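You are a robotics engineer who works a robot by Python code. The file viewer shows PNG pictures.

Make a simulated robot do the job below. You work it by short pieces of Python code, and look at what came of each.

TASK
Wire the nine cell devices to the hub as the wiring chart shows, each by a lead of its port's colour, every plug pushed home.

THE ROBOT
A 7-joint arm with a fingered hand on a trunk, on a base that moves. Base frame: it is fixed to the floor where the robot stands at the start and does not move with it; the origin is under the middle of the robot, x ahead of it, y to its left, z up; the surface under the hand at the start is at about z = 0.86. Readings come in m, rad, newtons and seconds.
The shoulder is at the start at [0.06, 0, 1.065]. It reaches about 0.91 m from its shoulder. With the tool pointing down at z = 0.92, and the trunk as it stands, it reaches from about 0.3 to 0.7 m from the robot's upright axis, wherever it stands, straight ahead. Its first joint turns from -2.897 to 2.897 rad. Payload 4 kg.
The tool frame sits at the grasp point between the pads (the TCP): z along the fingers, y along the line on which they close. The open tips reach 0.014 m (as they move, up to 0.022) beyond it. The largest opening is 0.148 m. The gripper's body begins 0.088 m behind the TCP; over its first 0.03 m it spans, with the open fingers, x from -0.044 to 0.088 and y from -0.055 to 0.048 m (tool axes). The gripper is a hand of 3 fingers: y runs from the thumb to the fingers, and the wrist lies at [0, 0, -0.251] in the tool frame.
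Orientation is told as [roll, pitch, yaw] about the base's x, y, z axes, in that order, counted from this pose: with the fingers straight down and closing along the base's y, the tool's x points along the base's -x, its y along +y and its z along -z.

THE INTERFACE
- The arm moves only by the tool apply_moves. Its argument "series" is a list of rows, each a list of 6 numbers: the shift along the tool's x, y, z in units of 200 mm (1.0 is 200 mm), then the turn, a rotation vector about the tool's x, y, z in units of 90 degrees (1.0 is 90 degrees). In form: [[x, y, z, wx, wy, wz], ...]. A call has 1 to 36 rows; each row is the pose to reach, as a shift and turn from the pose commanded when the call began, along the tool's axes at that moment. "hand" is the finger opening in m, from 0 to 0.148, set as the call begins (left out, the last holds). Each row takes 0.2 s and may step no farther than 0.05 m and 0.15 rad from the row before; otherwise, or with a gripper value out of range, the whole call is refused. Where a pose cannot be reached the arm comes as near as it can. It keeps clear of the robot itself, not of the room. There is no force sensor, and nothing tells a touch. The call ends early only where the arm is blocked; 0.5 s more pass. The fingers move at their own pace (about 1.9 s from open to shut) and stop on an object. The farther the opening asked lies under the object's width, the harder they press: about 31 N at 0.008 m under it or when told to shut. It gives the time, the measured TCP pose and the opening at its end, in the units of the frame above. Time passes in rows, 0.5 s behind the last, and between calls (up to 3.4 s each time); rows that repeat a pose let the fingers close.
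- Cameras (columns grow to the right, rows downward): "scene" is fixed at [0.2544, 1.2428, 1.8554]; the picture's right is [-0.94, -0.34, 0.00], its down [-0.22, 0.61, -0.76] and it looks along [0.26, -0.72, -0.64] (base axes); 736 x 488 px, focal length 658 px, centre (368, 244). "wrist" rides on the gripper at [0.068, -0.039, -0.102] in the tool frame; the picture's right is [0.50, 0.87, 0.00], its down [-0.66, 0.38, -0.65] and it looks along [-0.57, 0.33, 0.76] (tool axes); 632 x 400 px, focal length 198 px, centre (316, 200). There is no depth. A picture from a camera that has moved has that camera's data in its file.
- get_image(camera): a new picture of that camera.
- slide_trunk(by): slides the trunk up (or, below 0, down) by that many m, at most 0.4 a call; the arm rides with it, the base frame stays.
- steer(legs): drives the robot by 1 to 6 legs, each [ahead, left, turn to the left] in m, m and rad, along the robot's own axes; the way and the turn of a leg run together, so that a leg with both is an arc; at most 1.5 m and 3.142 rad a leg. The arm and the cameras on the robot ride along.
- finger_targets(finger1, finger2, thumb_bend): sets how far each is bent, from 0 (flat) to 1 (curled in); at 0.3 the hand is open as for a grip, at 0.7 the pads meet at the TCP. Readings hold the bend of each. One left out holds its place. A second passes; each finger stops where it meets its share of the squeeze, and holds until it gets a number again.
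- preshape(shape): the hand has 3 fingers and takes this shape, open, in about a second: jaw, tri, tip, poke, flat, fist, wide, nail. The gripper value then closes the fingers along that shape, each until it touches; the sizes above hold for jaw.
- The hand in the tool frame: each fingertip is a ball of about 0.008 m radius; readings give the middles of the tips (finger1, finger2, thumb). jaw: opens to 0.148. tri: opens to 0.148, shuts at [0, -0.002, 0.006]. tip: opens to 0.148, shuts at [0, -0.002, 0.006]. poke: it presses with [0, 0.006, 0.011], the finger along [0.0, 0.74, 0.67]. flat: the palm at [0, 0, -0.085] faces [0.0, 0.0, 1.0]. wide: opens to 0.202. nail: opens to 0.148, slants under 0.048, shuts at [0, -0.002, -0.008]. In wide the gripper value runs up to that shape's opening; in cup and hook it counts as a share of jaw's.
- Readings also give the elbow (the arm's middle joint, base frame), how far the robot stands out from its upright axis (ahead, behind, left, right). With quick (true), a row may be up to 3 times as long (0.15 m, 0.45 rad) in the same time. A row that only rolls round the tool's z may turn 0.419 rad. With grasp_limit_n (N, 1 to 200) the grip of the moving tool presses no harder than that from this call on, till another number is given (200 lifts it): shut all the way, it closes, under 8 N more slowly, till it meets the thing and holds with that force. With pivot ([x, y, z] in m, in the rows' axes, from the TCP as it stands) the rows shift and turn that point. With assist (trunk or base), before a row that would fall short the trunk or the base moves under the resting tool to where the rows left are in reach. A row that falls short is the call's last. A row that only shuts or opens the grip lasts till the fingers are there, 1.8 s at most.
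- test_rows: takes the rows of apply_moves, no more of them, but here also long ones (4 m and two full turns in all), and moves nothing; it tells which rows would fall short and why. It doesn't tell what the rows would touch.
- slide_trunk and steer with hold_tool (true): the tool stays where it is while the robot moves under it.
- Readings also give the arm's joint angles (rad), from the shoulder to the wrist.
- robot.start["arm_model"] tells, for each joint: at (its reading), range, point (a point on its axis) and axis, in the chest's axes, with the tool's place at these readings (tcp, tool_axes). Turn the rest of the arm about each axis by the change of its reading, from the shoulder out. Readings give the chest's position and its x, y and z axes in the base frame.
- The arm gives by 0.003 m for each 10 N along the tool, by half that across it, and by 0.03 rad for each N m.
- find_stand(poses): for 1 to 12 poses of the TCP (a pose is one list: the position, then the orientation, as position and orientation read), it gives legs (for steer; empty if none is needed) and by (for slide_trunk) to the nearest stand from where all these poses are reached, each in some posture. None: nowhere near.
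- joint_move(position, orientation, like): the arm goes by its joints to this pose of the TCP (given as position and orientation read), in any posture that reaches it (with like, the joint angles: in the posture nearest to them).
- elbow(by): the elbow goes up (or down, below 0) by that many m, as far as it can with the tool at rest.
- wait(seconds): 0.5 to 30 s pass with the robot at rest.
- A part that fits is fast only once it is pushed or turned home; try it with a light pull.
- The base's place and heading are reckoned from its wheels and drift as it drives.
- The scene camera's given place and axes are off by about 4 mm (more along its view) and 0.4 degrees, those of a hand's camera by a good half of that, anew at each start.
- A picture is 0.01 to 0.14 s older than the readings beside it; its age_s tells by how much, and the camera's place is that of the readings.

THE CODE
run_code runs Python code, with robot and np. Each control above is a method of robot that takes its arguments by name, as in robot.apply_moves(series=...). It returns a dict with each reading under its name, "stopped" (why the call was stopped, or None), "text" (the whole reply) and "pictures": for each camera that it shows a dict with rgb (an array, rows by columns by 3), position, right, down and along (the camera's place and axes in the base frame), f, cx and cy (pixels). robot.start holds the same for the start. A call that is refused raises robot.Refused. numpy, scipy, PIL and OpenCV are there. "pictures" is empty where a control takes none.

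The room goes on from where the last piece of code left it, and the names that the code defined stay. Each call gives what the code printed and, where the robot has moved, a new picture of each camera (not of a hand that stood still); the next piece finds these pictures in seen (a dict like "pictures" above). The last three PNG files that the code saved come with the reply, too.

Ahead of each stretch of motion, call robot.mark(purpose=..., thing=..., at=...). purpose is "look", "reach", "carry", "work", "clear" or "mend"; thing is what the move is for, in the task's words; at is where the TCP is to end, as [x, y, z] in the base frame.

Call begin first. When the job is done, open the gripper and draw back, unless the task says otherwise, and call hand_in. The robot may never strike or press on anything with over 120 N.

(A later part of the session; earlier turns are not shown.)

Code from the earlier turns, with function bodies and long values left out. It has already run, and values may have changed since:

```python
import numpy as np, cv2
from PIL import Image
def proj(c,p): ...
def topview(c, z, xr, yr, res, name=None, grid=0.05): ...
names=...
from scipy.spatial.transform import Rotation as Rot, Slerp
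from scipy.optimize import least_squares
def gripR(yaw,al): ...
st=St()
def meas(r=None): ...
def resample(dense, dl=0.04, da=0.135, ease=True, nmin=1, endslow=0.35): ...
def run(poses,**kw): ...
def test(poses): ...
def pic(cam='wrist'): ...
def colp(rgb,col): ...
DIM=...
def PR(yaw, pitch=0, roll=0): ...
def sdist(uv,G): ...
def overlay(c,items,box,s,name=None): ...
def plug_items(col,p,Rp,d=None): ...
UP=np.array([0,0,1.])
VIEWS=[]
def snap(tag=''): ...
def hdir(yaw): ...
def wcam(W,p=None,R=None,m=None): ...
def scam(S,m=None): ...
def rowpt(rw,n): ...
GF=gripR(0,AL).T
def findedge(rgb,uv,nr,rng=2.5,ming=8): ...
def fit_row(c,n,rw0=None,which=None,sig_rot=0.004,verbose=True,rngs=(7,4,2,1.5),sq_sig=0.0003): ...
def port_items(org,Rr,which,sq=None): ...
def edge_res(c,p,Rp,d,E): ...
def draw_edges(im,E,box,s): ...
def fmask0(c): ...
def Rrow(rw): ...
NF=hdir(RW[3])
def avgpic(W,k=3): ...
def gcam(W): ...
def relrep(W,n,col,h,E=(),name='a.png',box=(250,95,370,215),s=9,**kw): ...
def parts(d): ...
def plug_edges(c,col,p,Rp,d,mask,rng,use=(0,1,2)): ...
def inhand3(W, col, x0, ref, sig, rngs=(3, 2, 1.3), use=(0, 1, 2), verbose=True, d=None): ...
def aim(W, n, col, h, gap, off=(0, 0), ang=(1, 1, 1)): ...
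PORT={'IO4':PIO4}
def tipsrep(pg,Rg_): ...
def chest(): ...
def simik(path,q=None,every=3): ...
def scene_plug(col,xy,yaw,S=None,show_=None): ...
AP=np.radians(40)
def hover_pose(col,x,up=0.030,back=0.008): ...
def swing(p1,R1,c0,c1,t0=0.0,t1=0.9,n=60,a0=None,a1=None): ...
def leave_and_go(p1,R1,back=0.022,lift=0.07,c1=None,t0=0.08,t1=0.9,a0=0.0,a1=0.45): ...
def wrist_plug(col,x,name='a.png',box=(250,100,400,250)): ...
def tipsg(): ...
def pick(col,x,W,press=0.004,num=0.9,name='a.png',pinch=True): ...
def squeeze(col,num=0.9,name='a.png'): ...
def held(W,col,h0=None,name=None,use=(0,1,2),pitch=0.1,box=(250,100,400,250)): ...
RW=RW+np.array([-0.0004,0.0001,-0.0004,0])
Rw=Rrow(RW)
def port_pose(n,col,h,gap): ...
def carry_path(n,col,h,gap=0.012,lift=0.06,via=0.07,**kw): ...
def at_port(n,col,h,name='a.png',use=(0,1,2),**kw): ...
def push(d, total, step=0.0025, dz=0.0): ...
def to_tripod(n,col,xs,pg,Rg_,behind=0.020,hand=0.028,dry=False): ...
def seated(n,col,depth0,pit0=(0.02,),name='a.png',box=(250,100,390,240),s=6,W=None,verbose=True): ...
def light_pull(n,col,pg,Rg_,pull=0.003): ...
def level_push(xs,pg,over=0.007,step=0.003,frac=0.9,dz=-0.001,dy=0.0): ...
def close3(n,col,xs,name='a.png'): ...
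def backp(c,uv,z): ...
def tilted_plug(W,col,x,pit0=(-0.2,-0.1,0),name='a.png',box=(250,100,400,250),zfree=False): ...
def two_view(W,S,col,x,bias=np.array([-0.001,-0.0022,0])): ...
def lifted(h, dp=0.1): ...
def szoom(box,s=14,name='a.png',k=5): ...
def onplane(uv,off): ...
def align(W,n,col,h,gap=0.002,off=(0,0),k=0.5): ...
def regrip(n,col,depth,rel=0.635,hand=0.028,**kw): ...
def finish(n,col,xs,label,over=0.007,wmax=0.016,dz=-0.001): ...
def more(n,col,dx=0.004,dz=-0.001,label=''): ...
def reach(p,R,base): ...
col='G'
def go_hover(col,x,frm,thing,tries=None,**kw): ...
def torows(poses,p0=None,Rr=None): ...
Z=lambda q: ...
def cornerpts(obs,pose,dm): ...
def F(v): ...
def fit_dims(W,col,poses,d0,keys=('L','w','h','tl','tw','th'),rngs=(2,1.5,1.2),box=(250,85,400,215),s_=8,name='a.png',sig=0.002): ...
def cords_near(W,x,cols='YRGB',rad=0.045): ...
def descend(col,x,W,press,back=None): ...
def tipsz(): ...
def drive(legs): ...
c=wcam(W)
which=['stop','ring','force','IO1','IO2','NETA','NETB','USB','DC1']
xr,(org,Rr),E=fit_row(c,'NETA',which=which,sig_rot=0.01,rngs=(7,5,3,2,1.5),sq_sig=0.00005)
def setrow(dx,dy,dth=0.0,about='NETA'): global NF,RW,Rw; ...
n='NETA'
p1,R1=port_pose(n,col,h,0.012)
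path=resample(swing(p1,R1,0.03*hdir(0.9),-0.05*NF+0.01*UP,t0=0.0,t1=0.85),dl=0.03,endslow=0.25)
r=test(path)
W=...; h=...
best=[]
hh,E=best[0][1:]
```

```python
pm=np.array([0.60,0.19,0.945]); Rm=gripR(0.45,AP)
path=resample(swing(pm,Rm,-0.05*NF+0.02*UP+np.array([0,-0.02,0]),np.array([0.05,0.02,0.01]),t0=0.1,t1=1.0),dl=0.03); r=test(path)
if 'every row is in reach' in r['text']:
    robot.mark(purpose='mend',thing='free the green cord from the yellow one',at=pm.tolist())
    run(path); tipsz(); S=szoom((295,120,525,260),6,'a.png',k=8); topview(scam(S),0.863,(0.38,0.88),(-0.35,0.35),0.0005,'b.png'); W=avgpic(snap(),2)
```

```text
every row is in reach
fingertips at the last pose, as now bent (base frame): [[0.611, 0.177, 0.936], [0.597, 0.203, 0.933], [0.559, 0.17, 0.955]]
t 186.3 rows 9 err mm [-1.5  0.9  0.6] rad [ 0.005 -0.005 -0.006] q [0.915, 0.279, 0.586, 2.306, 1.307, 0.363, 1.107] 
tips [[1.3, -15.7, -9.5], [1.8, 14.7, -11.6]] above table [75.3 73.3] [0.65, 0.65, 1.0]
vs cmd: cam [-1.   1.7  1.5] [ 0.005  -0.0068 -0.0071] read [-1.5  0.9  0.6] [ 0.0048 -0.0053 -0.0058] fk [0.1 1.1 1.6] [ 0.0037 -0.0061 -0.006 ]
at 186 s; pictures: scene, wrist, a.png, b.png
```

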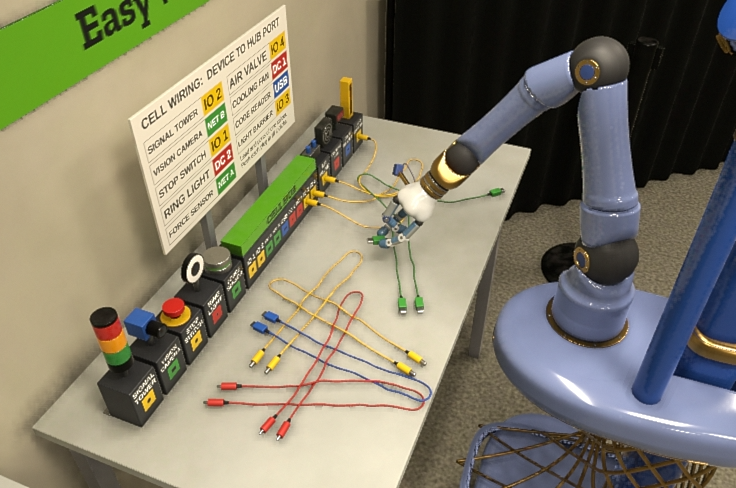

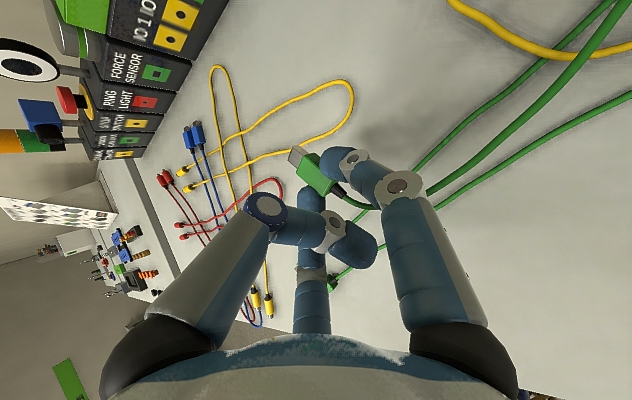

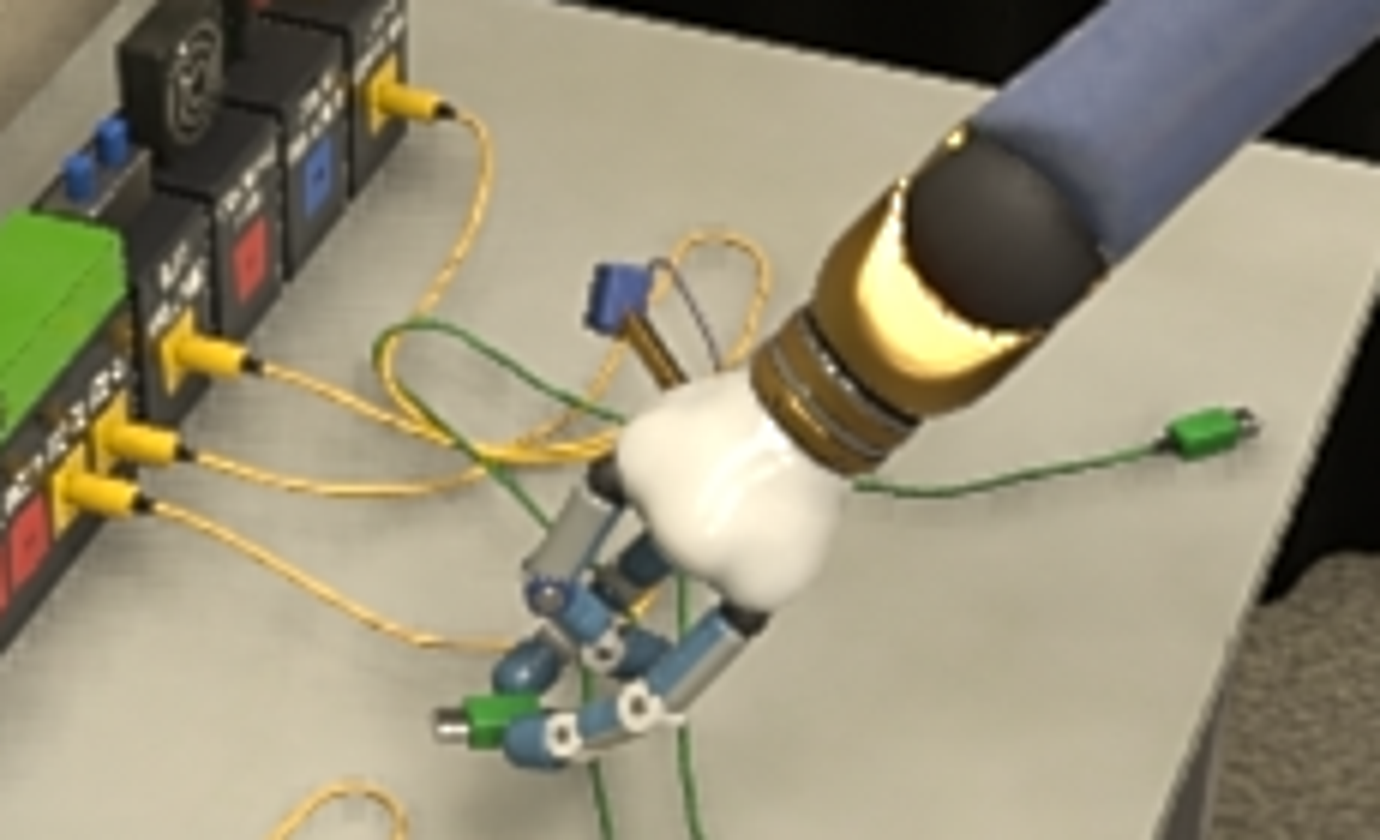

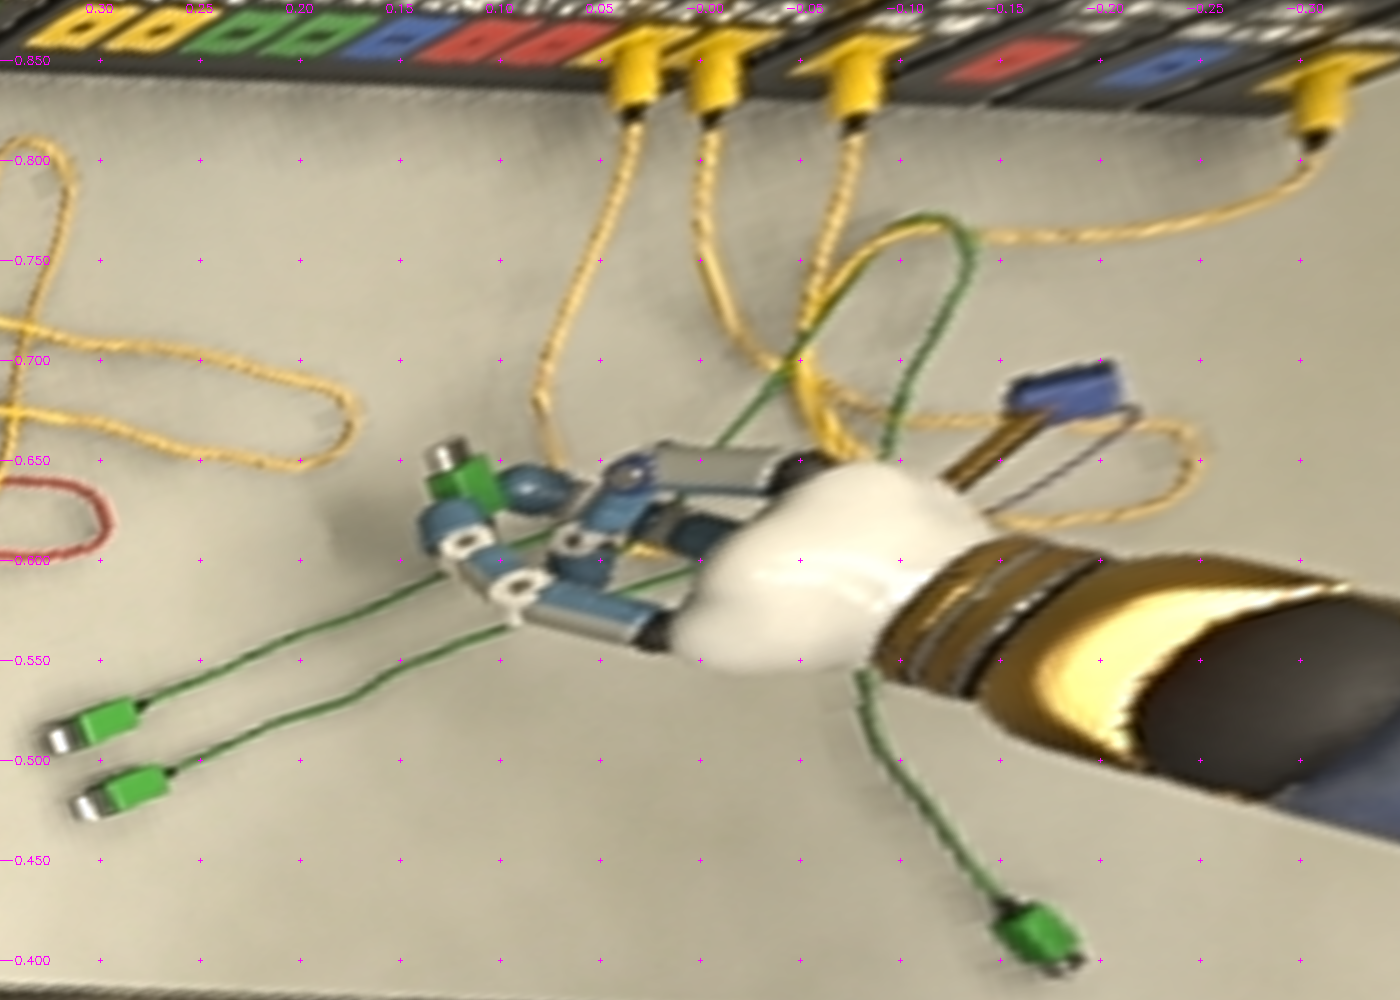

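```python
ims=[pic('scene')['rgb'] for _ in range(24)]; A=np.mean(ims,0)
crop_=A[162:202,348:404]; big=cv2.resize(crop_,None,fx=22,fy=22,interpolation=cv2.INTER_LANCZOS4); Image.fromarray(np.clip(big,0,255).astype(np.uint8)).save('a.png')
Image.fromarray(A[166:196,352:384].round().astype(np.uint8)).resize((32*32,30*32),Image.NEAREST).save('b.png')
t=tipsg()[:2].mean(0); best=[]
for yw in(0.0,0.2):
  for pt in(-0.1,0.1):
    h0=np.r_[t+[0,0,-0.004]+PR(yw,pt)[:,0]*0.019,yw,pt,0]
    hh,E=inhand3(W,col,h0,np.array([t[1],t[2]-0.004,yw,pt,0]),np.array([0.001,0.002,0.3,0.3,0.15]),rngs=(4,3,2,1.3),verbose=False)
    res=edge_res(gcam(W),hh[:3],PR(*hh[3:]),DIM[col],E); best.append((np.exp(-(res/0.5)**2).sum(),hh,E))
best.sort(key=lambda b:-b[0])
for b in best[:3]: print(round(b[0],1),(b[1][:3]*1e3).round(1),b[1][3:].round(3))
h,E=best[0][1:]; box=(270,120,370,220); Image.fromarray(draw_edges(overlay(gcam(W),plug_items(col,h[:3],PR(*h[3:])),box,8),E,box,8)).save('c.png')
```

```text
73.5 [ 21.3   1.  -15.4] [ 0.085  0.003 -0.067]
72.7 [ 21.3   1.1 -15.4] [ 0.086  0.004 -0.08 ]
72.6 [ 21.3   1.  -15.4] [ 0.085  0.003 -0.068]
at 186 s; pictures: a.png, b.png, c.png
```

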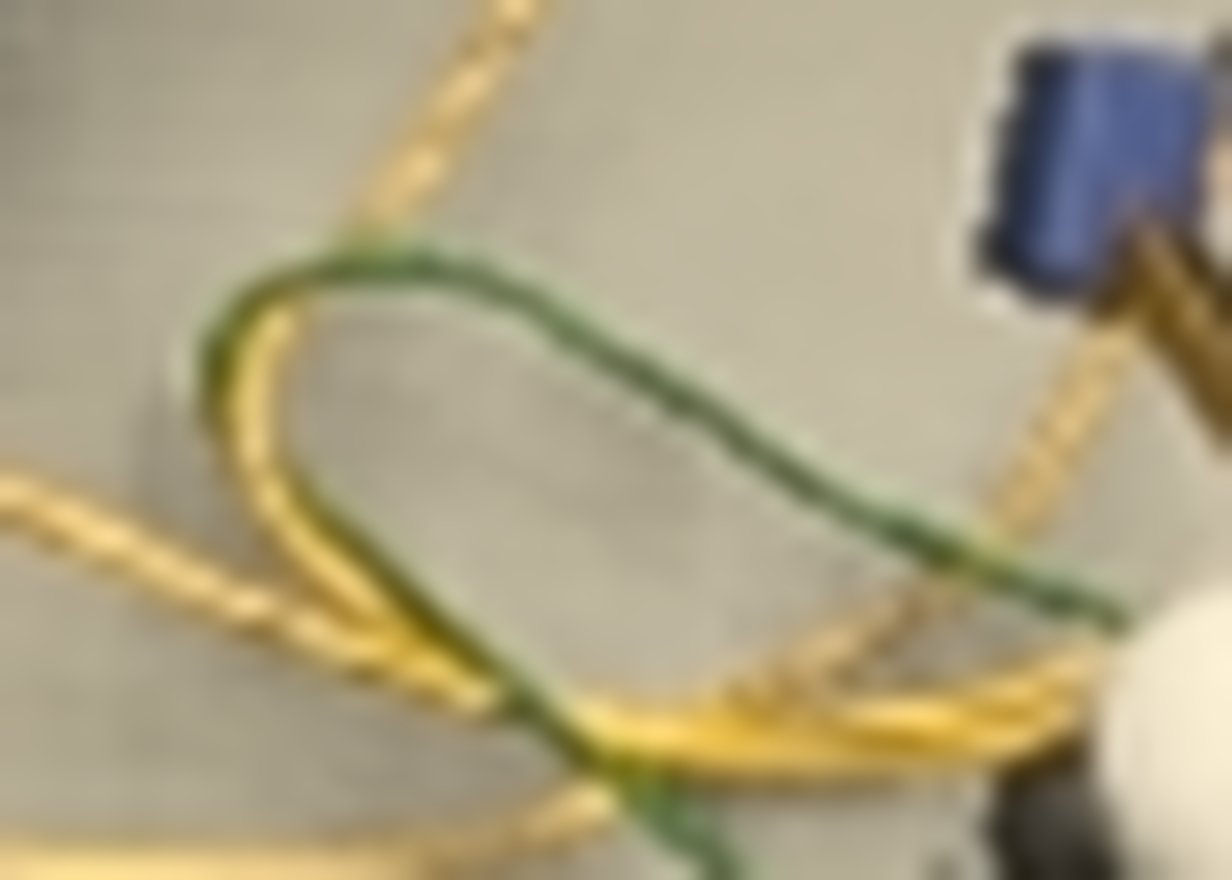

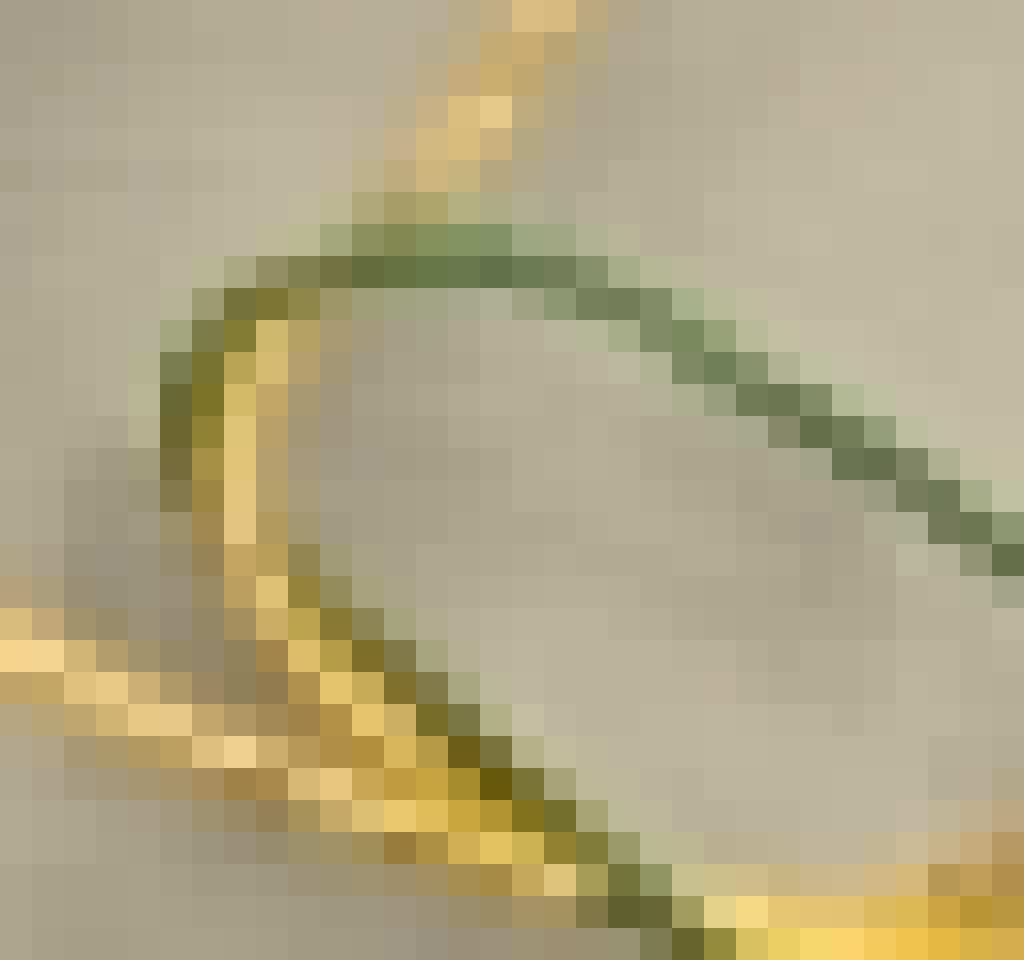

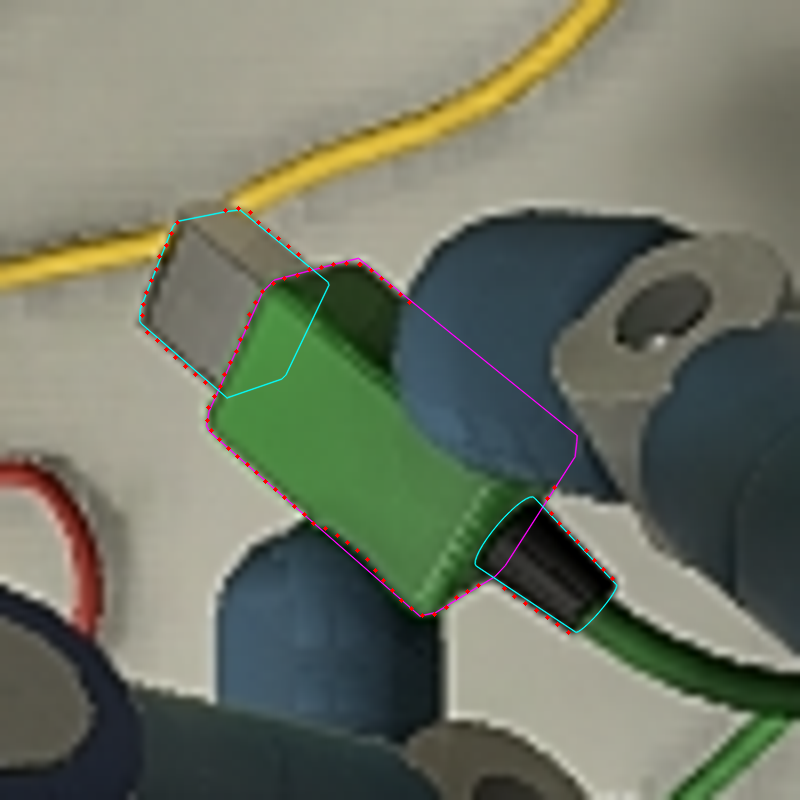

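```python
pm=np.array([0.545,0.385,0.955]); Rm=gripR(1.6,AP)
path=resample(swing(pm,Rm,np.array([0.0,0.015,0.005]),np.array([0.04,-0.11,0.0]),t0=0.0,t1=0.55),dl=0.022); print(len(path)); r=test(path)
if 'every row is in reach' in r['text']:
    robot.mark(purpose='mend',thing='draw slack for the green cord',at=pm.tolist())
    run(path); tipsz(); S=szoom((295,120,525,330),5,'a.png',k=8); topview(scam(S),0.863,(0.38,0.88),(-0.35,0.45),0.0006,'b.png'); W=avgpic(snap(),2)
```

```text
16
every row is in reach
fingertips at the last pose, as now bent (base frame): [[0.561, 0.388, 0.945], [0.532, 0.387, 0.944], [0.548, 0.339, 0.966]]
t 189.9 rows 16 err mm [2.9 0.6 1.1] rad [-0.001 -0.005  0.001] q [0.565, 0.449, 0.623, 2.03, 0.604, 0.852, 1.114] 
tips [[1.1, -14.1, -10.0], [1.8, 14.7, -11.6]] above table [85.4 83.7] [0.65, 0.65, 1.0]
vs cmd: cam [2.3 0.4 0.5] [ 0.0001 -0.0048 -0.0008] read [2.9 0.6 1.1] [-0.001  -0.005   0.0014] fk [ 2.1 -0.4  0.9] [-0.0001 -0.0038  0.0013]
at 190 s; pictures: scene, wrist, a.png, b.png
```

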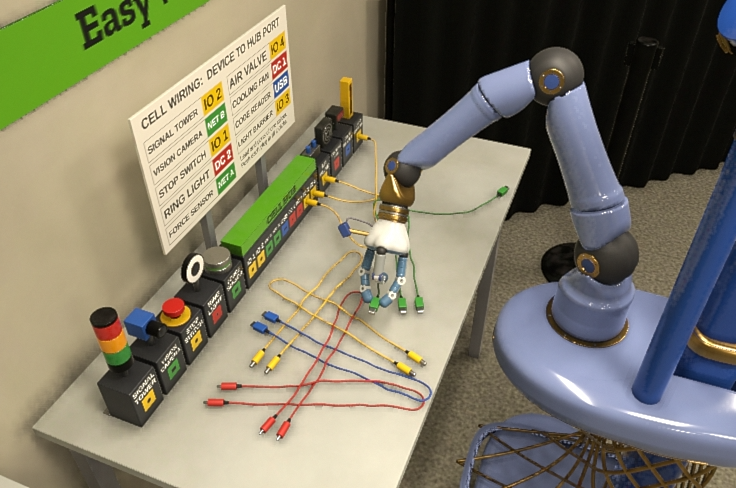

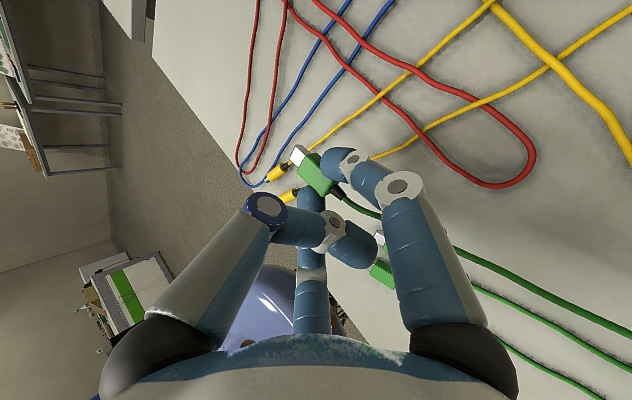

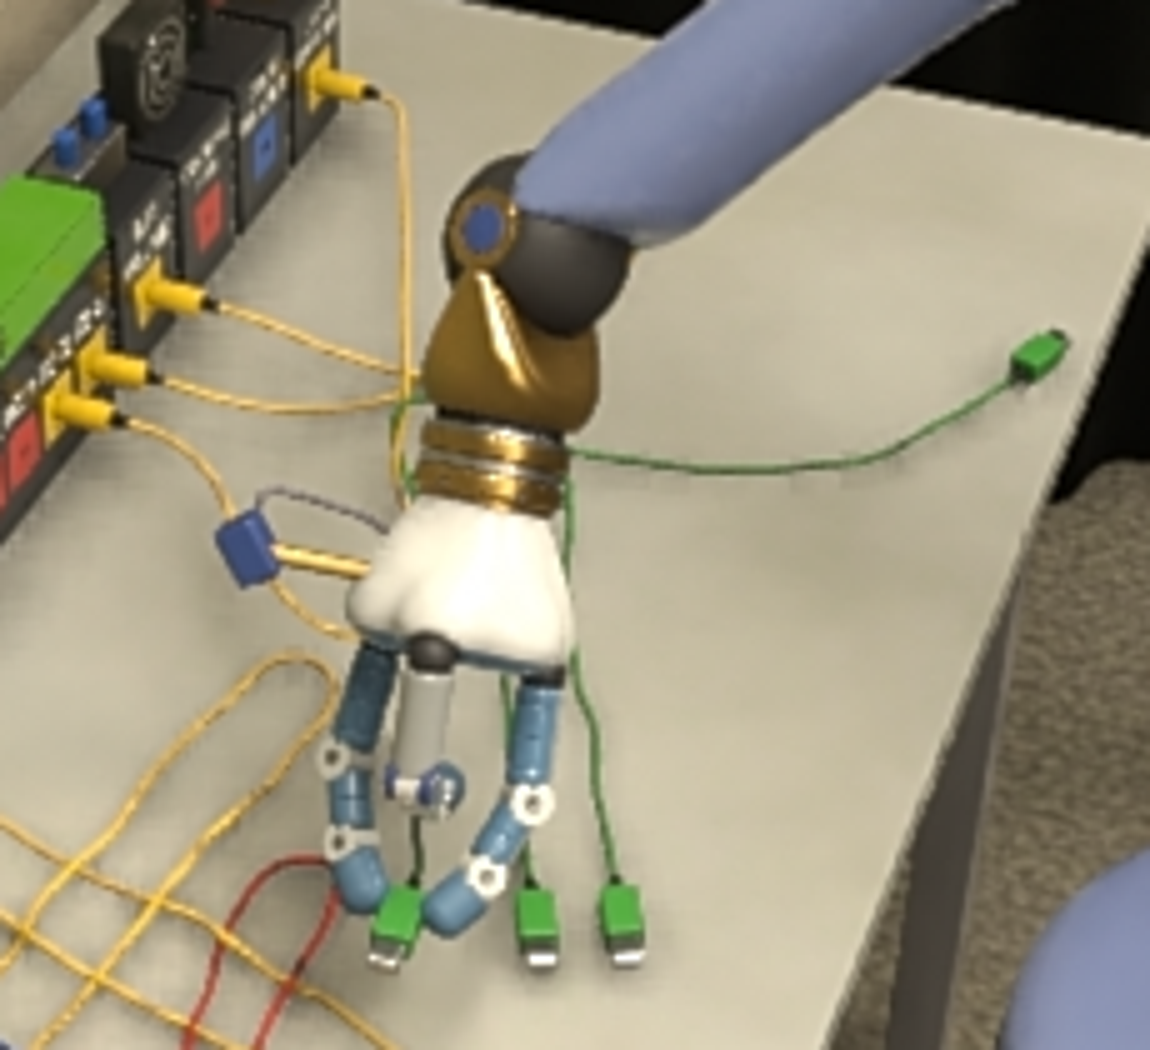

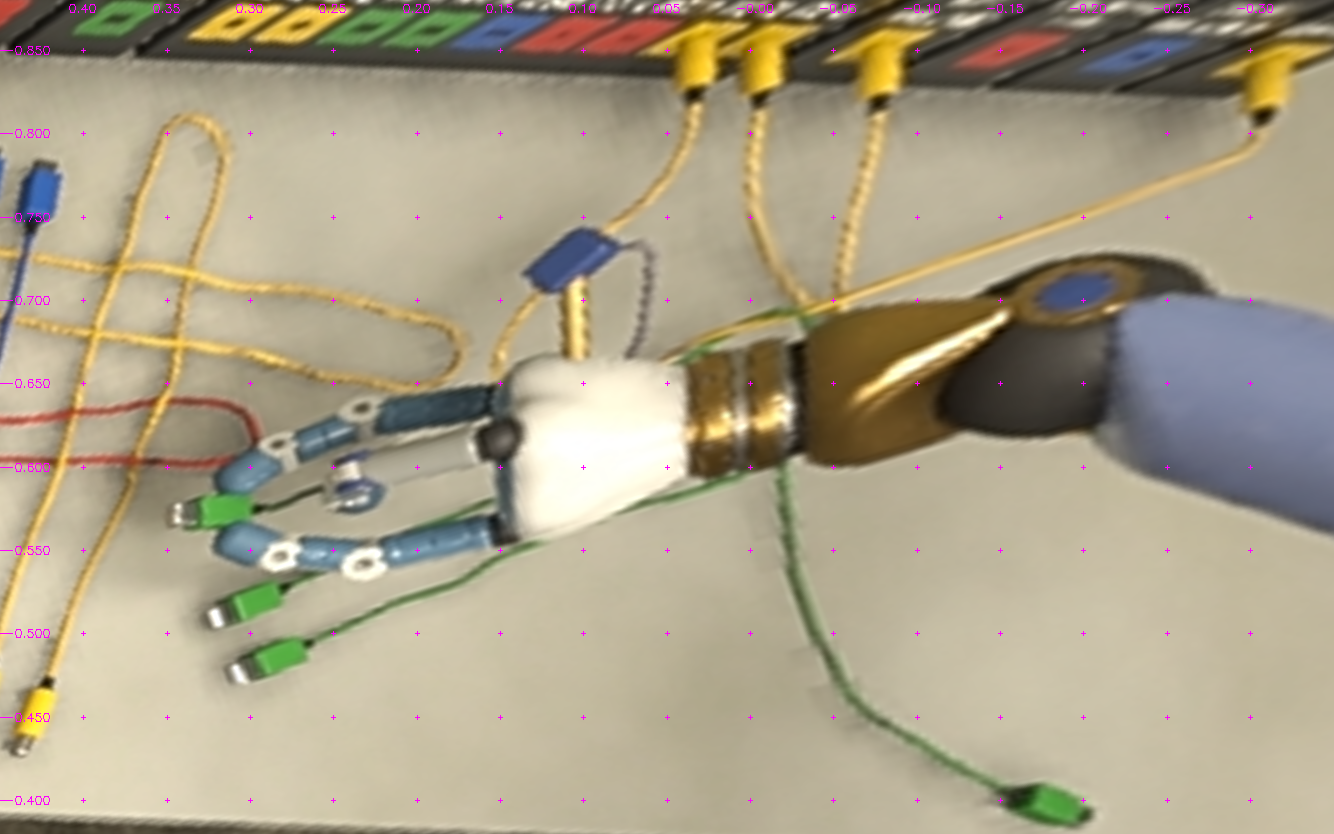

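```python
def refit(W,col,h,yaws=(0,),pits=(0,),name='a.png',loose=(0.001,0.002,0.15,0.15,0.08),use=(0,1,2),above=None,back=None):
    t=tipsg()[:2].mean(0); best=[]; cyl=DIM[col]['kind']=='cyl'; above=ABV if above is None else above; back=PBK if back is None else back
    for yw in yaws:
      for pt in pits:
        a=np.array([h[3]+yw,h[4]+pt,h[5]]); h0=np.r_[t+[0,0,-above]+PR(*a)[:,0]*back,a]
        sg=np.array(loose); 
        if cyl: sg[4]=0.001; sg[0]=0.0005; sg[2]=0.03
        try: hh,E=inhand3(W,col,h0,np.array([t[1],t[2]-above,0 if cyl else a[0]*0.5,a[1],0]),sg,rngs=(4,3,2,1.3),verbose=False,use=use)
        except Exception as e: continue
        res=edge_res(gcam(W),hh[:3],PR(*hh[3:]),DIM[col],E); best.append((np.exp(-(res/0.5)**2).sum(),hh,E))
    best.sort(key=lambda b:-b[0])
    for b in best[:2]: print('in hand',round(b[0],1),len(b[2]),(b[1][:3]*1e3).round(1),b[1][3:].round(3))
    h,E=best[0][1:]
    if name:
        box=(270,120,370,220); Image.fromarray(draw_edges(overlay(gcam(W),plug_items(col,h[:3],PR(*h[3:])),box,8),E,box,8)).save(name)
    return h,E
ABV,PBK=0.004,0.0195
h,E=refit(W,col,h,yaws=(0,-0.08),pits=(0,0.1),name='b.png')
p1,R1=port_pose(n,col,h,0.012)
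path=resample(swing(p1,R1,np.array([0.04,-0.06,0.0]),-0.09*NF+0.02*UP,t0=0.05,t1=0.88),endslow=0.25); print(len(path)); r=test(path)
def at_port(n,col,h,name='a.png',use=(0,1,2),yaws=(0,),pits=(0,),**kw):
    W=avgpic(snap(),2)
    if DIM[col]['kind']=='box' or len(yaws)*len(pits)>1: h2,E=refit(W,col,h,yaws,pits,name=None,use=use)
    else: h2,E=held(W,col,h,use=use,pitch=h[4])
    d,a,xp=relrep(W,n,col,h2,E,name=name,box=(250,90,380,220),s=7,**kw)
    return W,h2,d,a,xp
if 'every row is in reach' in r['text']:
    robot.mark(purpose='carry',thing='green plug to hub port NET A',at=p1.tolist())
    run(path); W,h,d,a,xp=at_port(n,col,h,yaws=(0,0.08),pits=(0,-0.08,0.08)); tipsz()
```

```text
in hand 54.2 83 [ 21.    0.8 -17.2] [ 0.057 -0.069 -0.022]
in hand 54.1 80 [ 21.    0.9 -17.3] [ 0.062 -0.075 -0.015]
16
every row is in reach
fingertips at the last pose, as now bent (base frame): [[0.797, 0.258, 0.908], [0.799, 0.286, 0.907], [0.749, 0.276, 0.927]]
t 194.2 rows 16 err mm [-0.9 -0.4 -1.9] rad [0.003 0.001 0.001] q [0.522, 0.831, 0.855, 1.747, 1.403, -0.557, 1.511] 
vs cmd: cam [-0.8 -0.9 -1.1] [ 0.0022  0.0021 -0.0013] read [-0.9 -0.4 -1.9] [0.0029 0.0012 0.0006] fk [-0.6 -0.4 -0.9] [ 0.0038  0.0001 -0.0016]
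in hand 62.5 84 [ 21.1   0.3 -17.1] [ 0.025 -0.067 -0.006]
in hand 61.9 83 [ 21.1   0.3 -17. ] [ 0.02  -0.059  0.004]
port NETA [0.8403 0.2694 0.9007] rot [0.0004 0.0031 0.0003] sq 0.03011 sd [0.1  0.05 0.14 1.96 2.57 1.57 0.06] n {'IO1': 0, 'IO2': 35, 'NETA': 36, 'NETB': 36, 'USB': 23, 'DC1': 0} rms px 0.25
tip vs hole mm (in,left,up) [-12.53  -0.66  -0.84] body front [-24.52  -0.26  -0.86] yaw,pitch,roll [-0.033  0.002  0.021]
tips [[1.1, -14.1, -10.0], [1.8, 13.6, -11.2]] above table [44.1 43.8] [0.65, 0.65, 1.0]
at 194 s; pictures: scene, wrist, b.png, a.png
```

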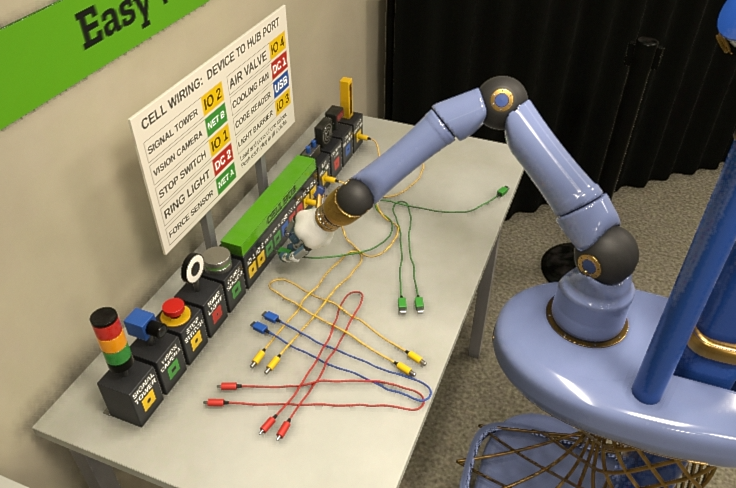

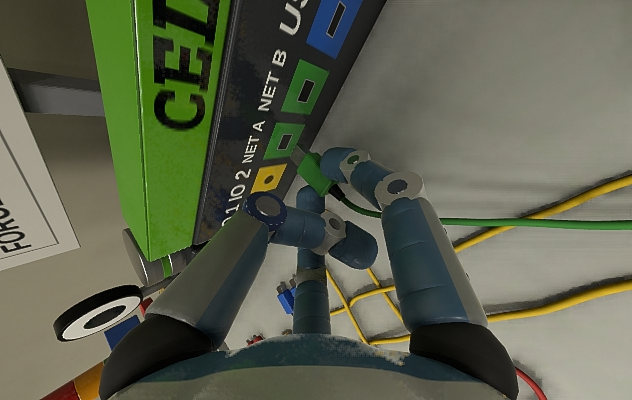

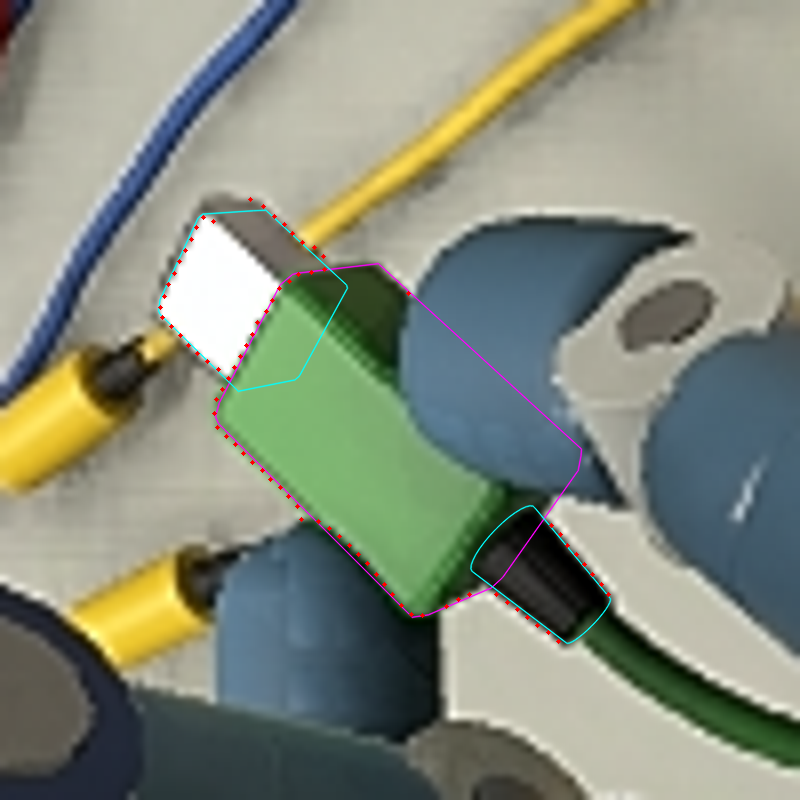

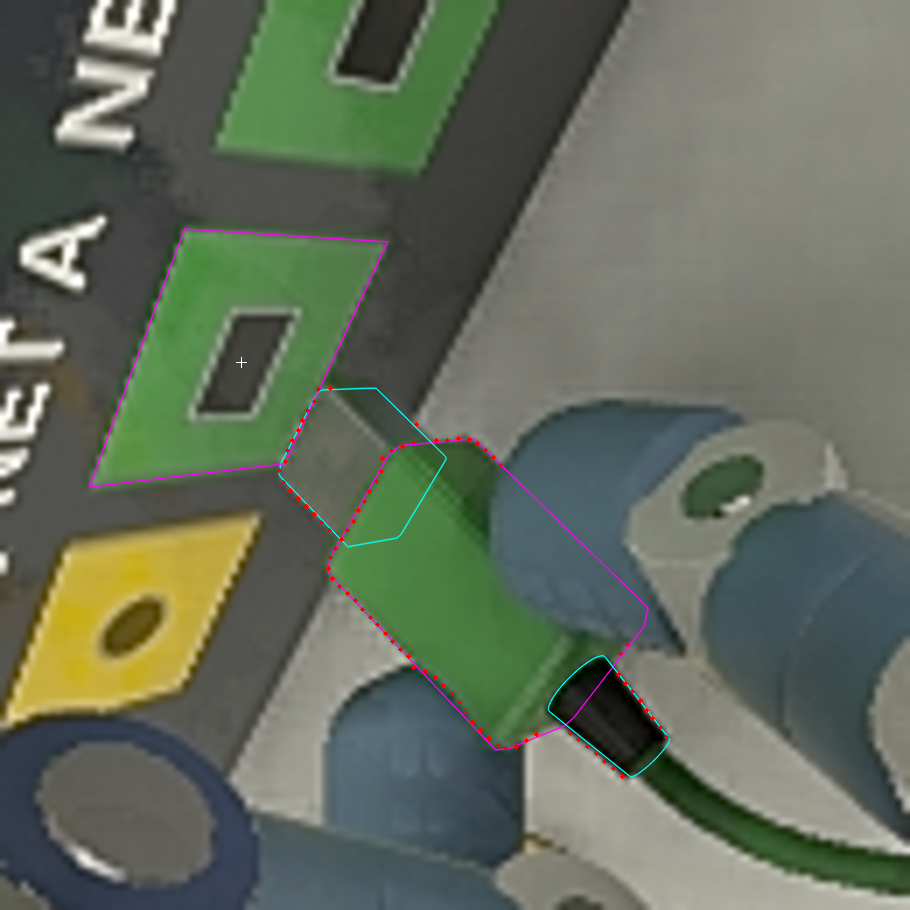

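```python
robot.mark(purpose='work',thing='green plug into hub port NET A',at=aim(W,n,col,h,-0.003)[0].tolist())
if align(W,n,col,h): W,h,d,a,xp=at_port(n,col,h,pits=(0,0.04)); tipsz()
```

```text
t 195.1 rows 3 err mm [ 0.3 -0.4 -0.1] rad [-0.001 -0.004 -0.001] q [0.508, 0.85, 0.846, 1.702, 1.431, -0.552, 1.426] 
vs cmd: cam [-0.4 -0.2  0.1] [-0.0027 -0.0051 -0.0027] read [ 0.3 -0.4 -0.1] [-0.0014 -0.0043 -0.0011] fk [ 0.2 -0.7 -0.5] [-0.0017 -0.0045 -0.0014]
in hand 58.7 83 [ 21.   -0.3 -16.1] [-0.016 -0.001  0.004]
in hand 58.4 84 [ 21.   -0.3 -16.1] [-0.016  0.     0.001]
port NETA [0.8402 0.2691 0.9009] rot [-0.0011  0.0022 -0.0002] sq 0.03014 sd [0.08 0.04 0.14 1.93 2.24 1.28 0.06] n {'IO1': 0, 'IO2': 22, 'NETA': 30, 'NETB': 35, 'USB': 26, 'DC1': 0} rms px 0.15
tip vs hole mm (in,left,up) [-1.44 -1.26  2.28] body front [-13.4   -0.76   1.42] yaw,pitch,roll [-0.042  0.071  0.01 ]
tips [[1.1, -14.1, -10.0], [1.8, 13.6, -11.2]] above table [46.3 45.3] [0.65, 0.65, 1.0]
at 195 s; pictures: scene, wrist, a.png
```

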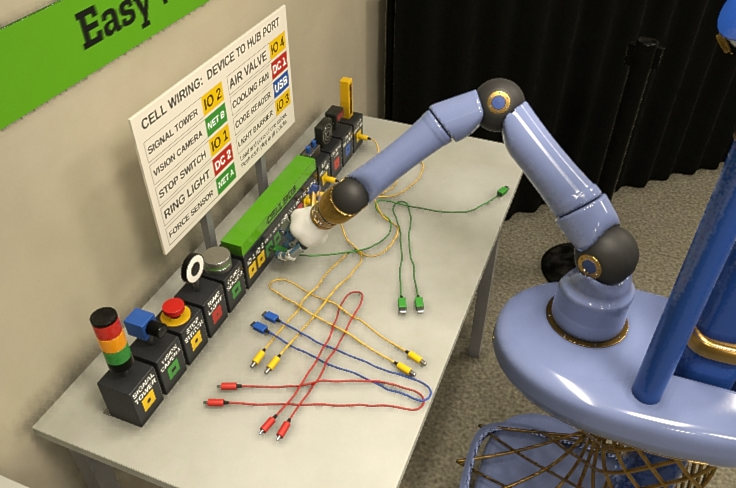

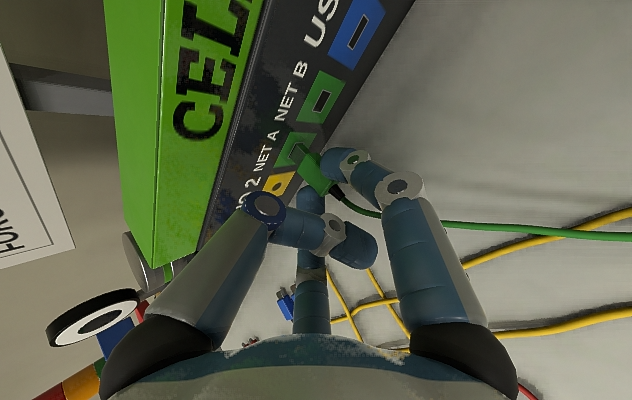

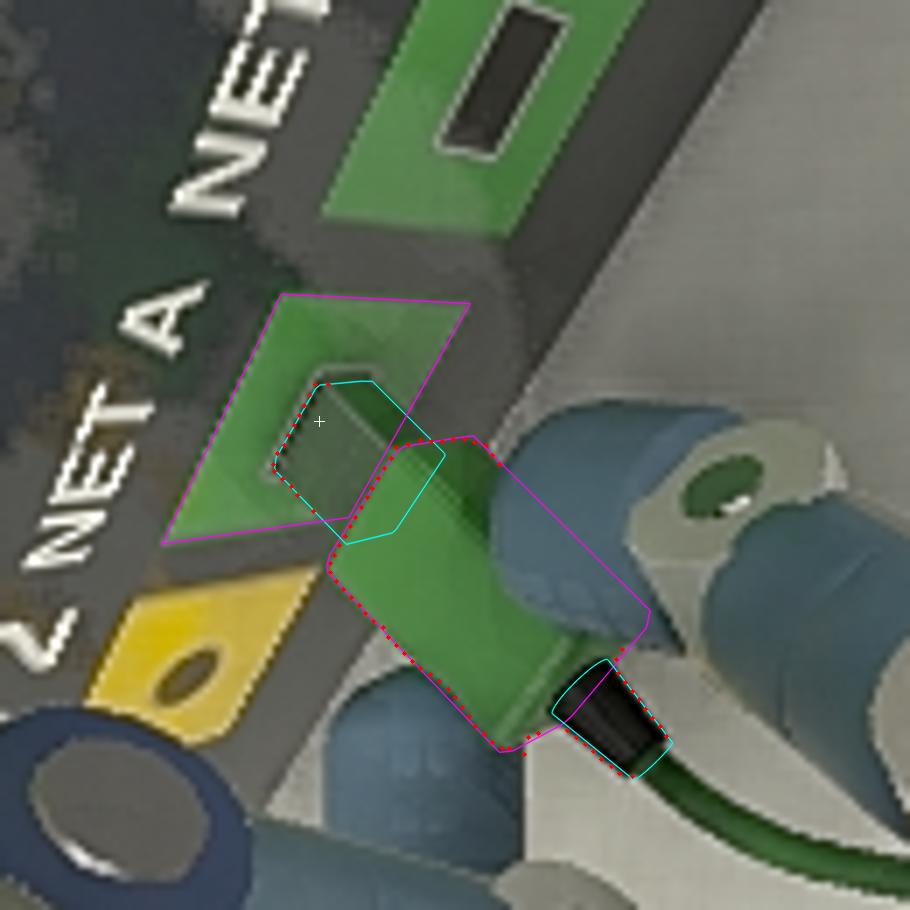

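```python
def box_lines(d,bv=0.0003):
    L,w,hh,tl,tw,th=[d[k] for k in('L','w','h','tl','tw','th')]; y,z=w/2-bv,hh/2-bv; xf,xr=-bv,-L+bv; m=0.0018; ty,tz=tw/2-1e-4,th/2-1e-4; e=0.0012
    return [('TL',(-m,y,z),(-L+m,y,z)),('TR',(-m,-y,z),(-L+m,-y,z)),('BR',(-m,-y,-z),(-L+m,-y,-z)),
      ('FT',(xf,y-m,z),(xf,-y+m,z)),('FR',(xf,-y,z-m),(xf,-y,-z+m)),('RT',(xr,y-m,z),(xr,-y+m,z)),('RL',(xr,y,z-m),(xr,y,-z+m)),
      ('RB',(xr,y-m,-z),(xr,-y+m,-z)),('RR',(xr,-y,z-m),(xr,-y,-z+m)),
      ('tTL',(0.002,ty,tz),(tl-e,ty,tz)),('tTR',(0.002,-ty,tz),(tl-e,-ty,tz)),('tBR',(0.002,-ty,-tz),(tl-e,-ty,-tz)),('tFT',(tl-3e-4,ty-e,tz),(tl-3e-4,-ty+e,tz))]
def line_edges(c,col,p,Rp,rng,mask,d=None,tip=True,xmax=1.0):
    d=d or DIM[col]; E=[]; body,tipv,boot,cord=[v_@Rp.T+p for v_ in parts(d)]; pb=proj(c,boot); pB=proj(c,body); H,Wd=mask.shape
    md=cv2.dilate(mask.astype(np.uint8),np.ones((3,3),np.uint8))>0; cl=(c['position']-p)@Rp
    for k,(nm,A,B) in enumerate(box_lines(d)):
        if nm[0]=='t' and not tip: continue
        if nm in('RL','RB') and cl[0]>-d['L']-0.004: continue
        A,B=np.array(A),np.array(B); uvab=proj(c,np.array([A,B])@Rp.T+p); ln=np.linalg.norm(uvab[1]-uvab[0])
        if ln<3: continue
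        t=np.linspace(0,1,int(ln)+1)[:,None]; X=A*(1-t)+B*t; uv=proj(c,X@Rp.T+p); tg=(uvab[1]-uvab[0])/ln; nr=np.tile([tg[1],-tg[0]],(len(t),1))
        if nm in('TL','BR','RL','RB','FT','FR') and (uv.mean(0)-pB.mean(0))@nr[0]<0: nr=-nr
        off,ok,cin,cout=findedge(c['rgb'],uv,nr,rng,ming=5); q=np.clip(uv.astype(int),0,[Wd-1,H-1])
        if nm in('TL','RL'): q=np.clip((uv-2*nr).astype(int),0,[Wd-1,H-1]); ok&=~mask[q[:,1],q[:,0]]
        else: ok&=~md[q[:,1],q[:,0]]
        ok&=(sdist(pb,uv)>1.5)&(X[:,0]<xmax)
        if nm[0]=='t': ok&=sdist(pB,uv)>1.2
        elif nm in('TR','RT','RR'): ok&=(colp(cin,col)>0.4)&(colp(cout,col)>0.4)
        else: ok&=colp(cin,col)>0.5
        if ok.sum()>=3:
            for i in np.where(ok)[0]: E.append((k,X[i],0,0,uv[i]+off[i]*nr[i],nr[i]))
    return E
def line_res(c,p,Rp,E):
    return ((proj(c,np.array([e[1] for e in E])@Rp.T+p)-np.array([e[4] for e in E]))*np.array([e[5] for e in E])).sum(1)
def boxfit(c,col,x0,prior,un=None,rngs=(2,1.5,1.2),sb=0.4,xs=None,**kw):
    # per-edge offsets absorb bevels; the edges' directions give the orientation
    m=fmask0(c); d=DIM[col]; x=np.array(x0,float); N=len(x); un=un or (lambda x:(x[:3],PR(*x[3:6])))
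    for rng in rngs:
        E=line_edges(c,col,*un(x),rng,m,**kw); Eb=plug_edges(c,col,*un(x),d,m,rng,use=(2,)); ids=np.array([e[0] for e in E]); v=np.r_[x,np.zeros(13)]
        def F(v):
            r=[(line_res(c,*un(v[:N]),E)-v[N:][ids])/0.25,v[N:]/sb,prior(v[:N])]
            if Eb: r.append(edge_res(c,*un(v[:N]),d,Eb)/0.8)
            return np.concatenate(r)
        s=least_squares(F,v,x_scale=np.r_[xs or [1e-3]*3+[.03]*3,np.ones(13)],loss='soft_l1'); x=s.x[:N]
    sd=np.sqrt(np.diag(np.linalg.inv(s.jac.T@s.jac)))[:N]; res=line_res(c,*un(x),E)-s.x[N:][ids]
    return x,sd,E+Eb,res,s.x[N:]
def boxhand(W,col,h0,name=None,verbose=True,**kw):
    t=np.array(W['read']['fingertips'])[:2].mean(0)@GF
    def prior(x):
        Rp=PR(*x[3:]); return np.r_[((t-x[:3])@Rp[:,1])/0.0006,(((t-x[:3])@Rp[:,2])-ABV)/0.003,x[3]/0.1,(x[4]-h0[4])/0.2,x[5]/0.1]
    c=gcam(W); x,sd,E,res,b=boxfit(c,col,h0,prior,**kw); q=(t-x[:3])@PR(*x[3:])
    if verbose: print('in hand',(x[:3]*1e3).round(2),x[3:].round(3),'sd',(sd[:3]*1e3).round(2),sd[3:].round(3),'n',len(E),'rms',res.std().round(2),'pinch',(q*1e3).round(1),'bias',b.round(1))
    if name:
        box=(270,120,370,220); c['rgb']=(255*(c['rgb']/255.)**0.7).astype(np.uint8); Image.fromarray(draw_edges(overlay(c,plug_items(col,x[:3],PR(*x[3:])),box,9),E,box,9)).save(name)
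    return x,E
hA=np.array([0.0211,0.0003,-0.0171,0.025,-0.067,0]); hB=np.array([0.021,-0.0003,-0.0161,-0.016,0,0])
for V in VIEWS[-5:]:
    for h0 in(hA,hB): hh,E=boxhand(V,col,h0,name='a.png')
    print()
```

```text
in hand [ 20.55   2.6  -16.41] [ 0.24  -0.041 -0.074] sd [0.33 0.4  0.71] [0.008 0.014 0.017] n 140 rms 0.32 pinch [-19.5   0.1   4.4] bias [ 0.  -0.4  0.3 -0.1 -0.1  0.1  0.1  0.  -0.   0.3  0.2  0.   0.1]
in hand [ 20.56   2.34 -16.23] [ 0.221 -0.015 -0.082] sd [0.32 0.45 0.72] [0.01  0.016 0.021] n 103 rms 0.41 pinch [-19.4  -0.    4.7] bias [ 0.  -0.3 -0.  -0.2  0.1 -0.1  0.1 -0.  -0.   0.9  0.   0.   0.3]

in hand [ 21.31   1.18 -15.47] [ 0.1   -0.011 -0.066] sd [0.3  0.39 0.66] [0.008 0.012 0.016] n 159 rms 0.24 pinch [-19.9  -0.    4.7] bias [ 0.4 -0.2  0.1 -0.1  0.2 -0.2 -0.  -0.   0.  -0.   0.5  0.5  0. ]
in hand [ 21.33   1.19 -15.49] [ 0.1   -0.012 -0.065] sd [0.31 0.39 0.67] [0.008 0.012 0.016] n 161 rms 0.23 pinch [-19.9  -0.    4.7] bias [ 0.4 -0.2  0.1 -0.1  0.2 -0.3 -0.  -0.  -0.  -0.   0.5  0.5  0. ]

in hand [ 21.29   1.28 -17.38] [ 0.05  -0.023 -0.013] sd [0.31 0.49 0.84] [0.01  0.016 0.023] n 145 rms 0.23 pinch [-20.   -0.1   6.1] bias [ 0.2  0.4  0.  -0.3 -0.1 -0.1  0.  -0.   0.   0.6  0.9  0.8  0.8]
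in hand [ 21.29   1.29 -17.39] [ 0.05  -0.022 -0.012] sd [0.31 0.49 0.84] [0.01  0.016 0.023] n 145 rms 0.23 pinch [-20.   -0.1   6.1] bias [ 0.2  0.4 -0.  -0.3 -0.1 -0.1  0.  -0.  -0.   0.6  0.9  0.8  0.8]

in hand [ 21.32   0.63 -17.29] [ 0.028 -0.054 -0.001] sd [0.36 0.45 0.79] [0.008 0.013 0.017] n 144 rms 0.24 pinch [-20.2  -0.3   5.6] bias [ 0.4  0.2 -0.1  0.2 -0.1 -0.4  0.1  0.  -0.   0.1  0.8  0.5  0.2]
in hand [ 21.26   0.29 -17.03] [ 0.011 -0.035  0.035] sd [0.34 0.43 0.77] [0.009 0.015 0.018] n 150 rms 0.4 pinch [-20.   -0.1   5.7] bias [ 0.2 -0.6 -0.1  0.2 -0.  -0.6  0.   0.  -0.  -0.1  0.8  0.4  0.3]

in hand [ 21.3    0.3  -16.78] [ 0.022 -0.048 -0.005] sd [0.33 0.43 0.78] [0.008 0.012 0.016] n 157 rms 0.29 pinch [-20.1  -0.1   5.2] bias [ 0.5  0.2 -0.2  0.6  0.2 -0.4  0.   0.  -0.   0.3  0.7  0.6 -0.3]
in hand [ 21.23   0.19 -16.79] [ 0.023 -0.053  0.008] sd [0.34 0.44 0.81] [0.008 0.014 0.018] n 161 rms 0.39 pinch [-20.1   0.1   5.1] bias [ 0.3 -0.8 -0.1  0.6  0.2 -0.4 -0.1  0.   0.   0.2  1.2  0.5 -0.4]
at 195 s; pictures: a.png
```

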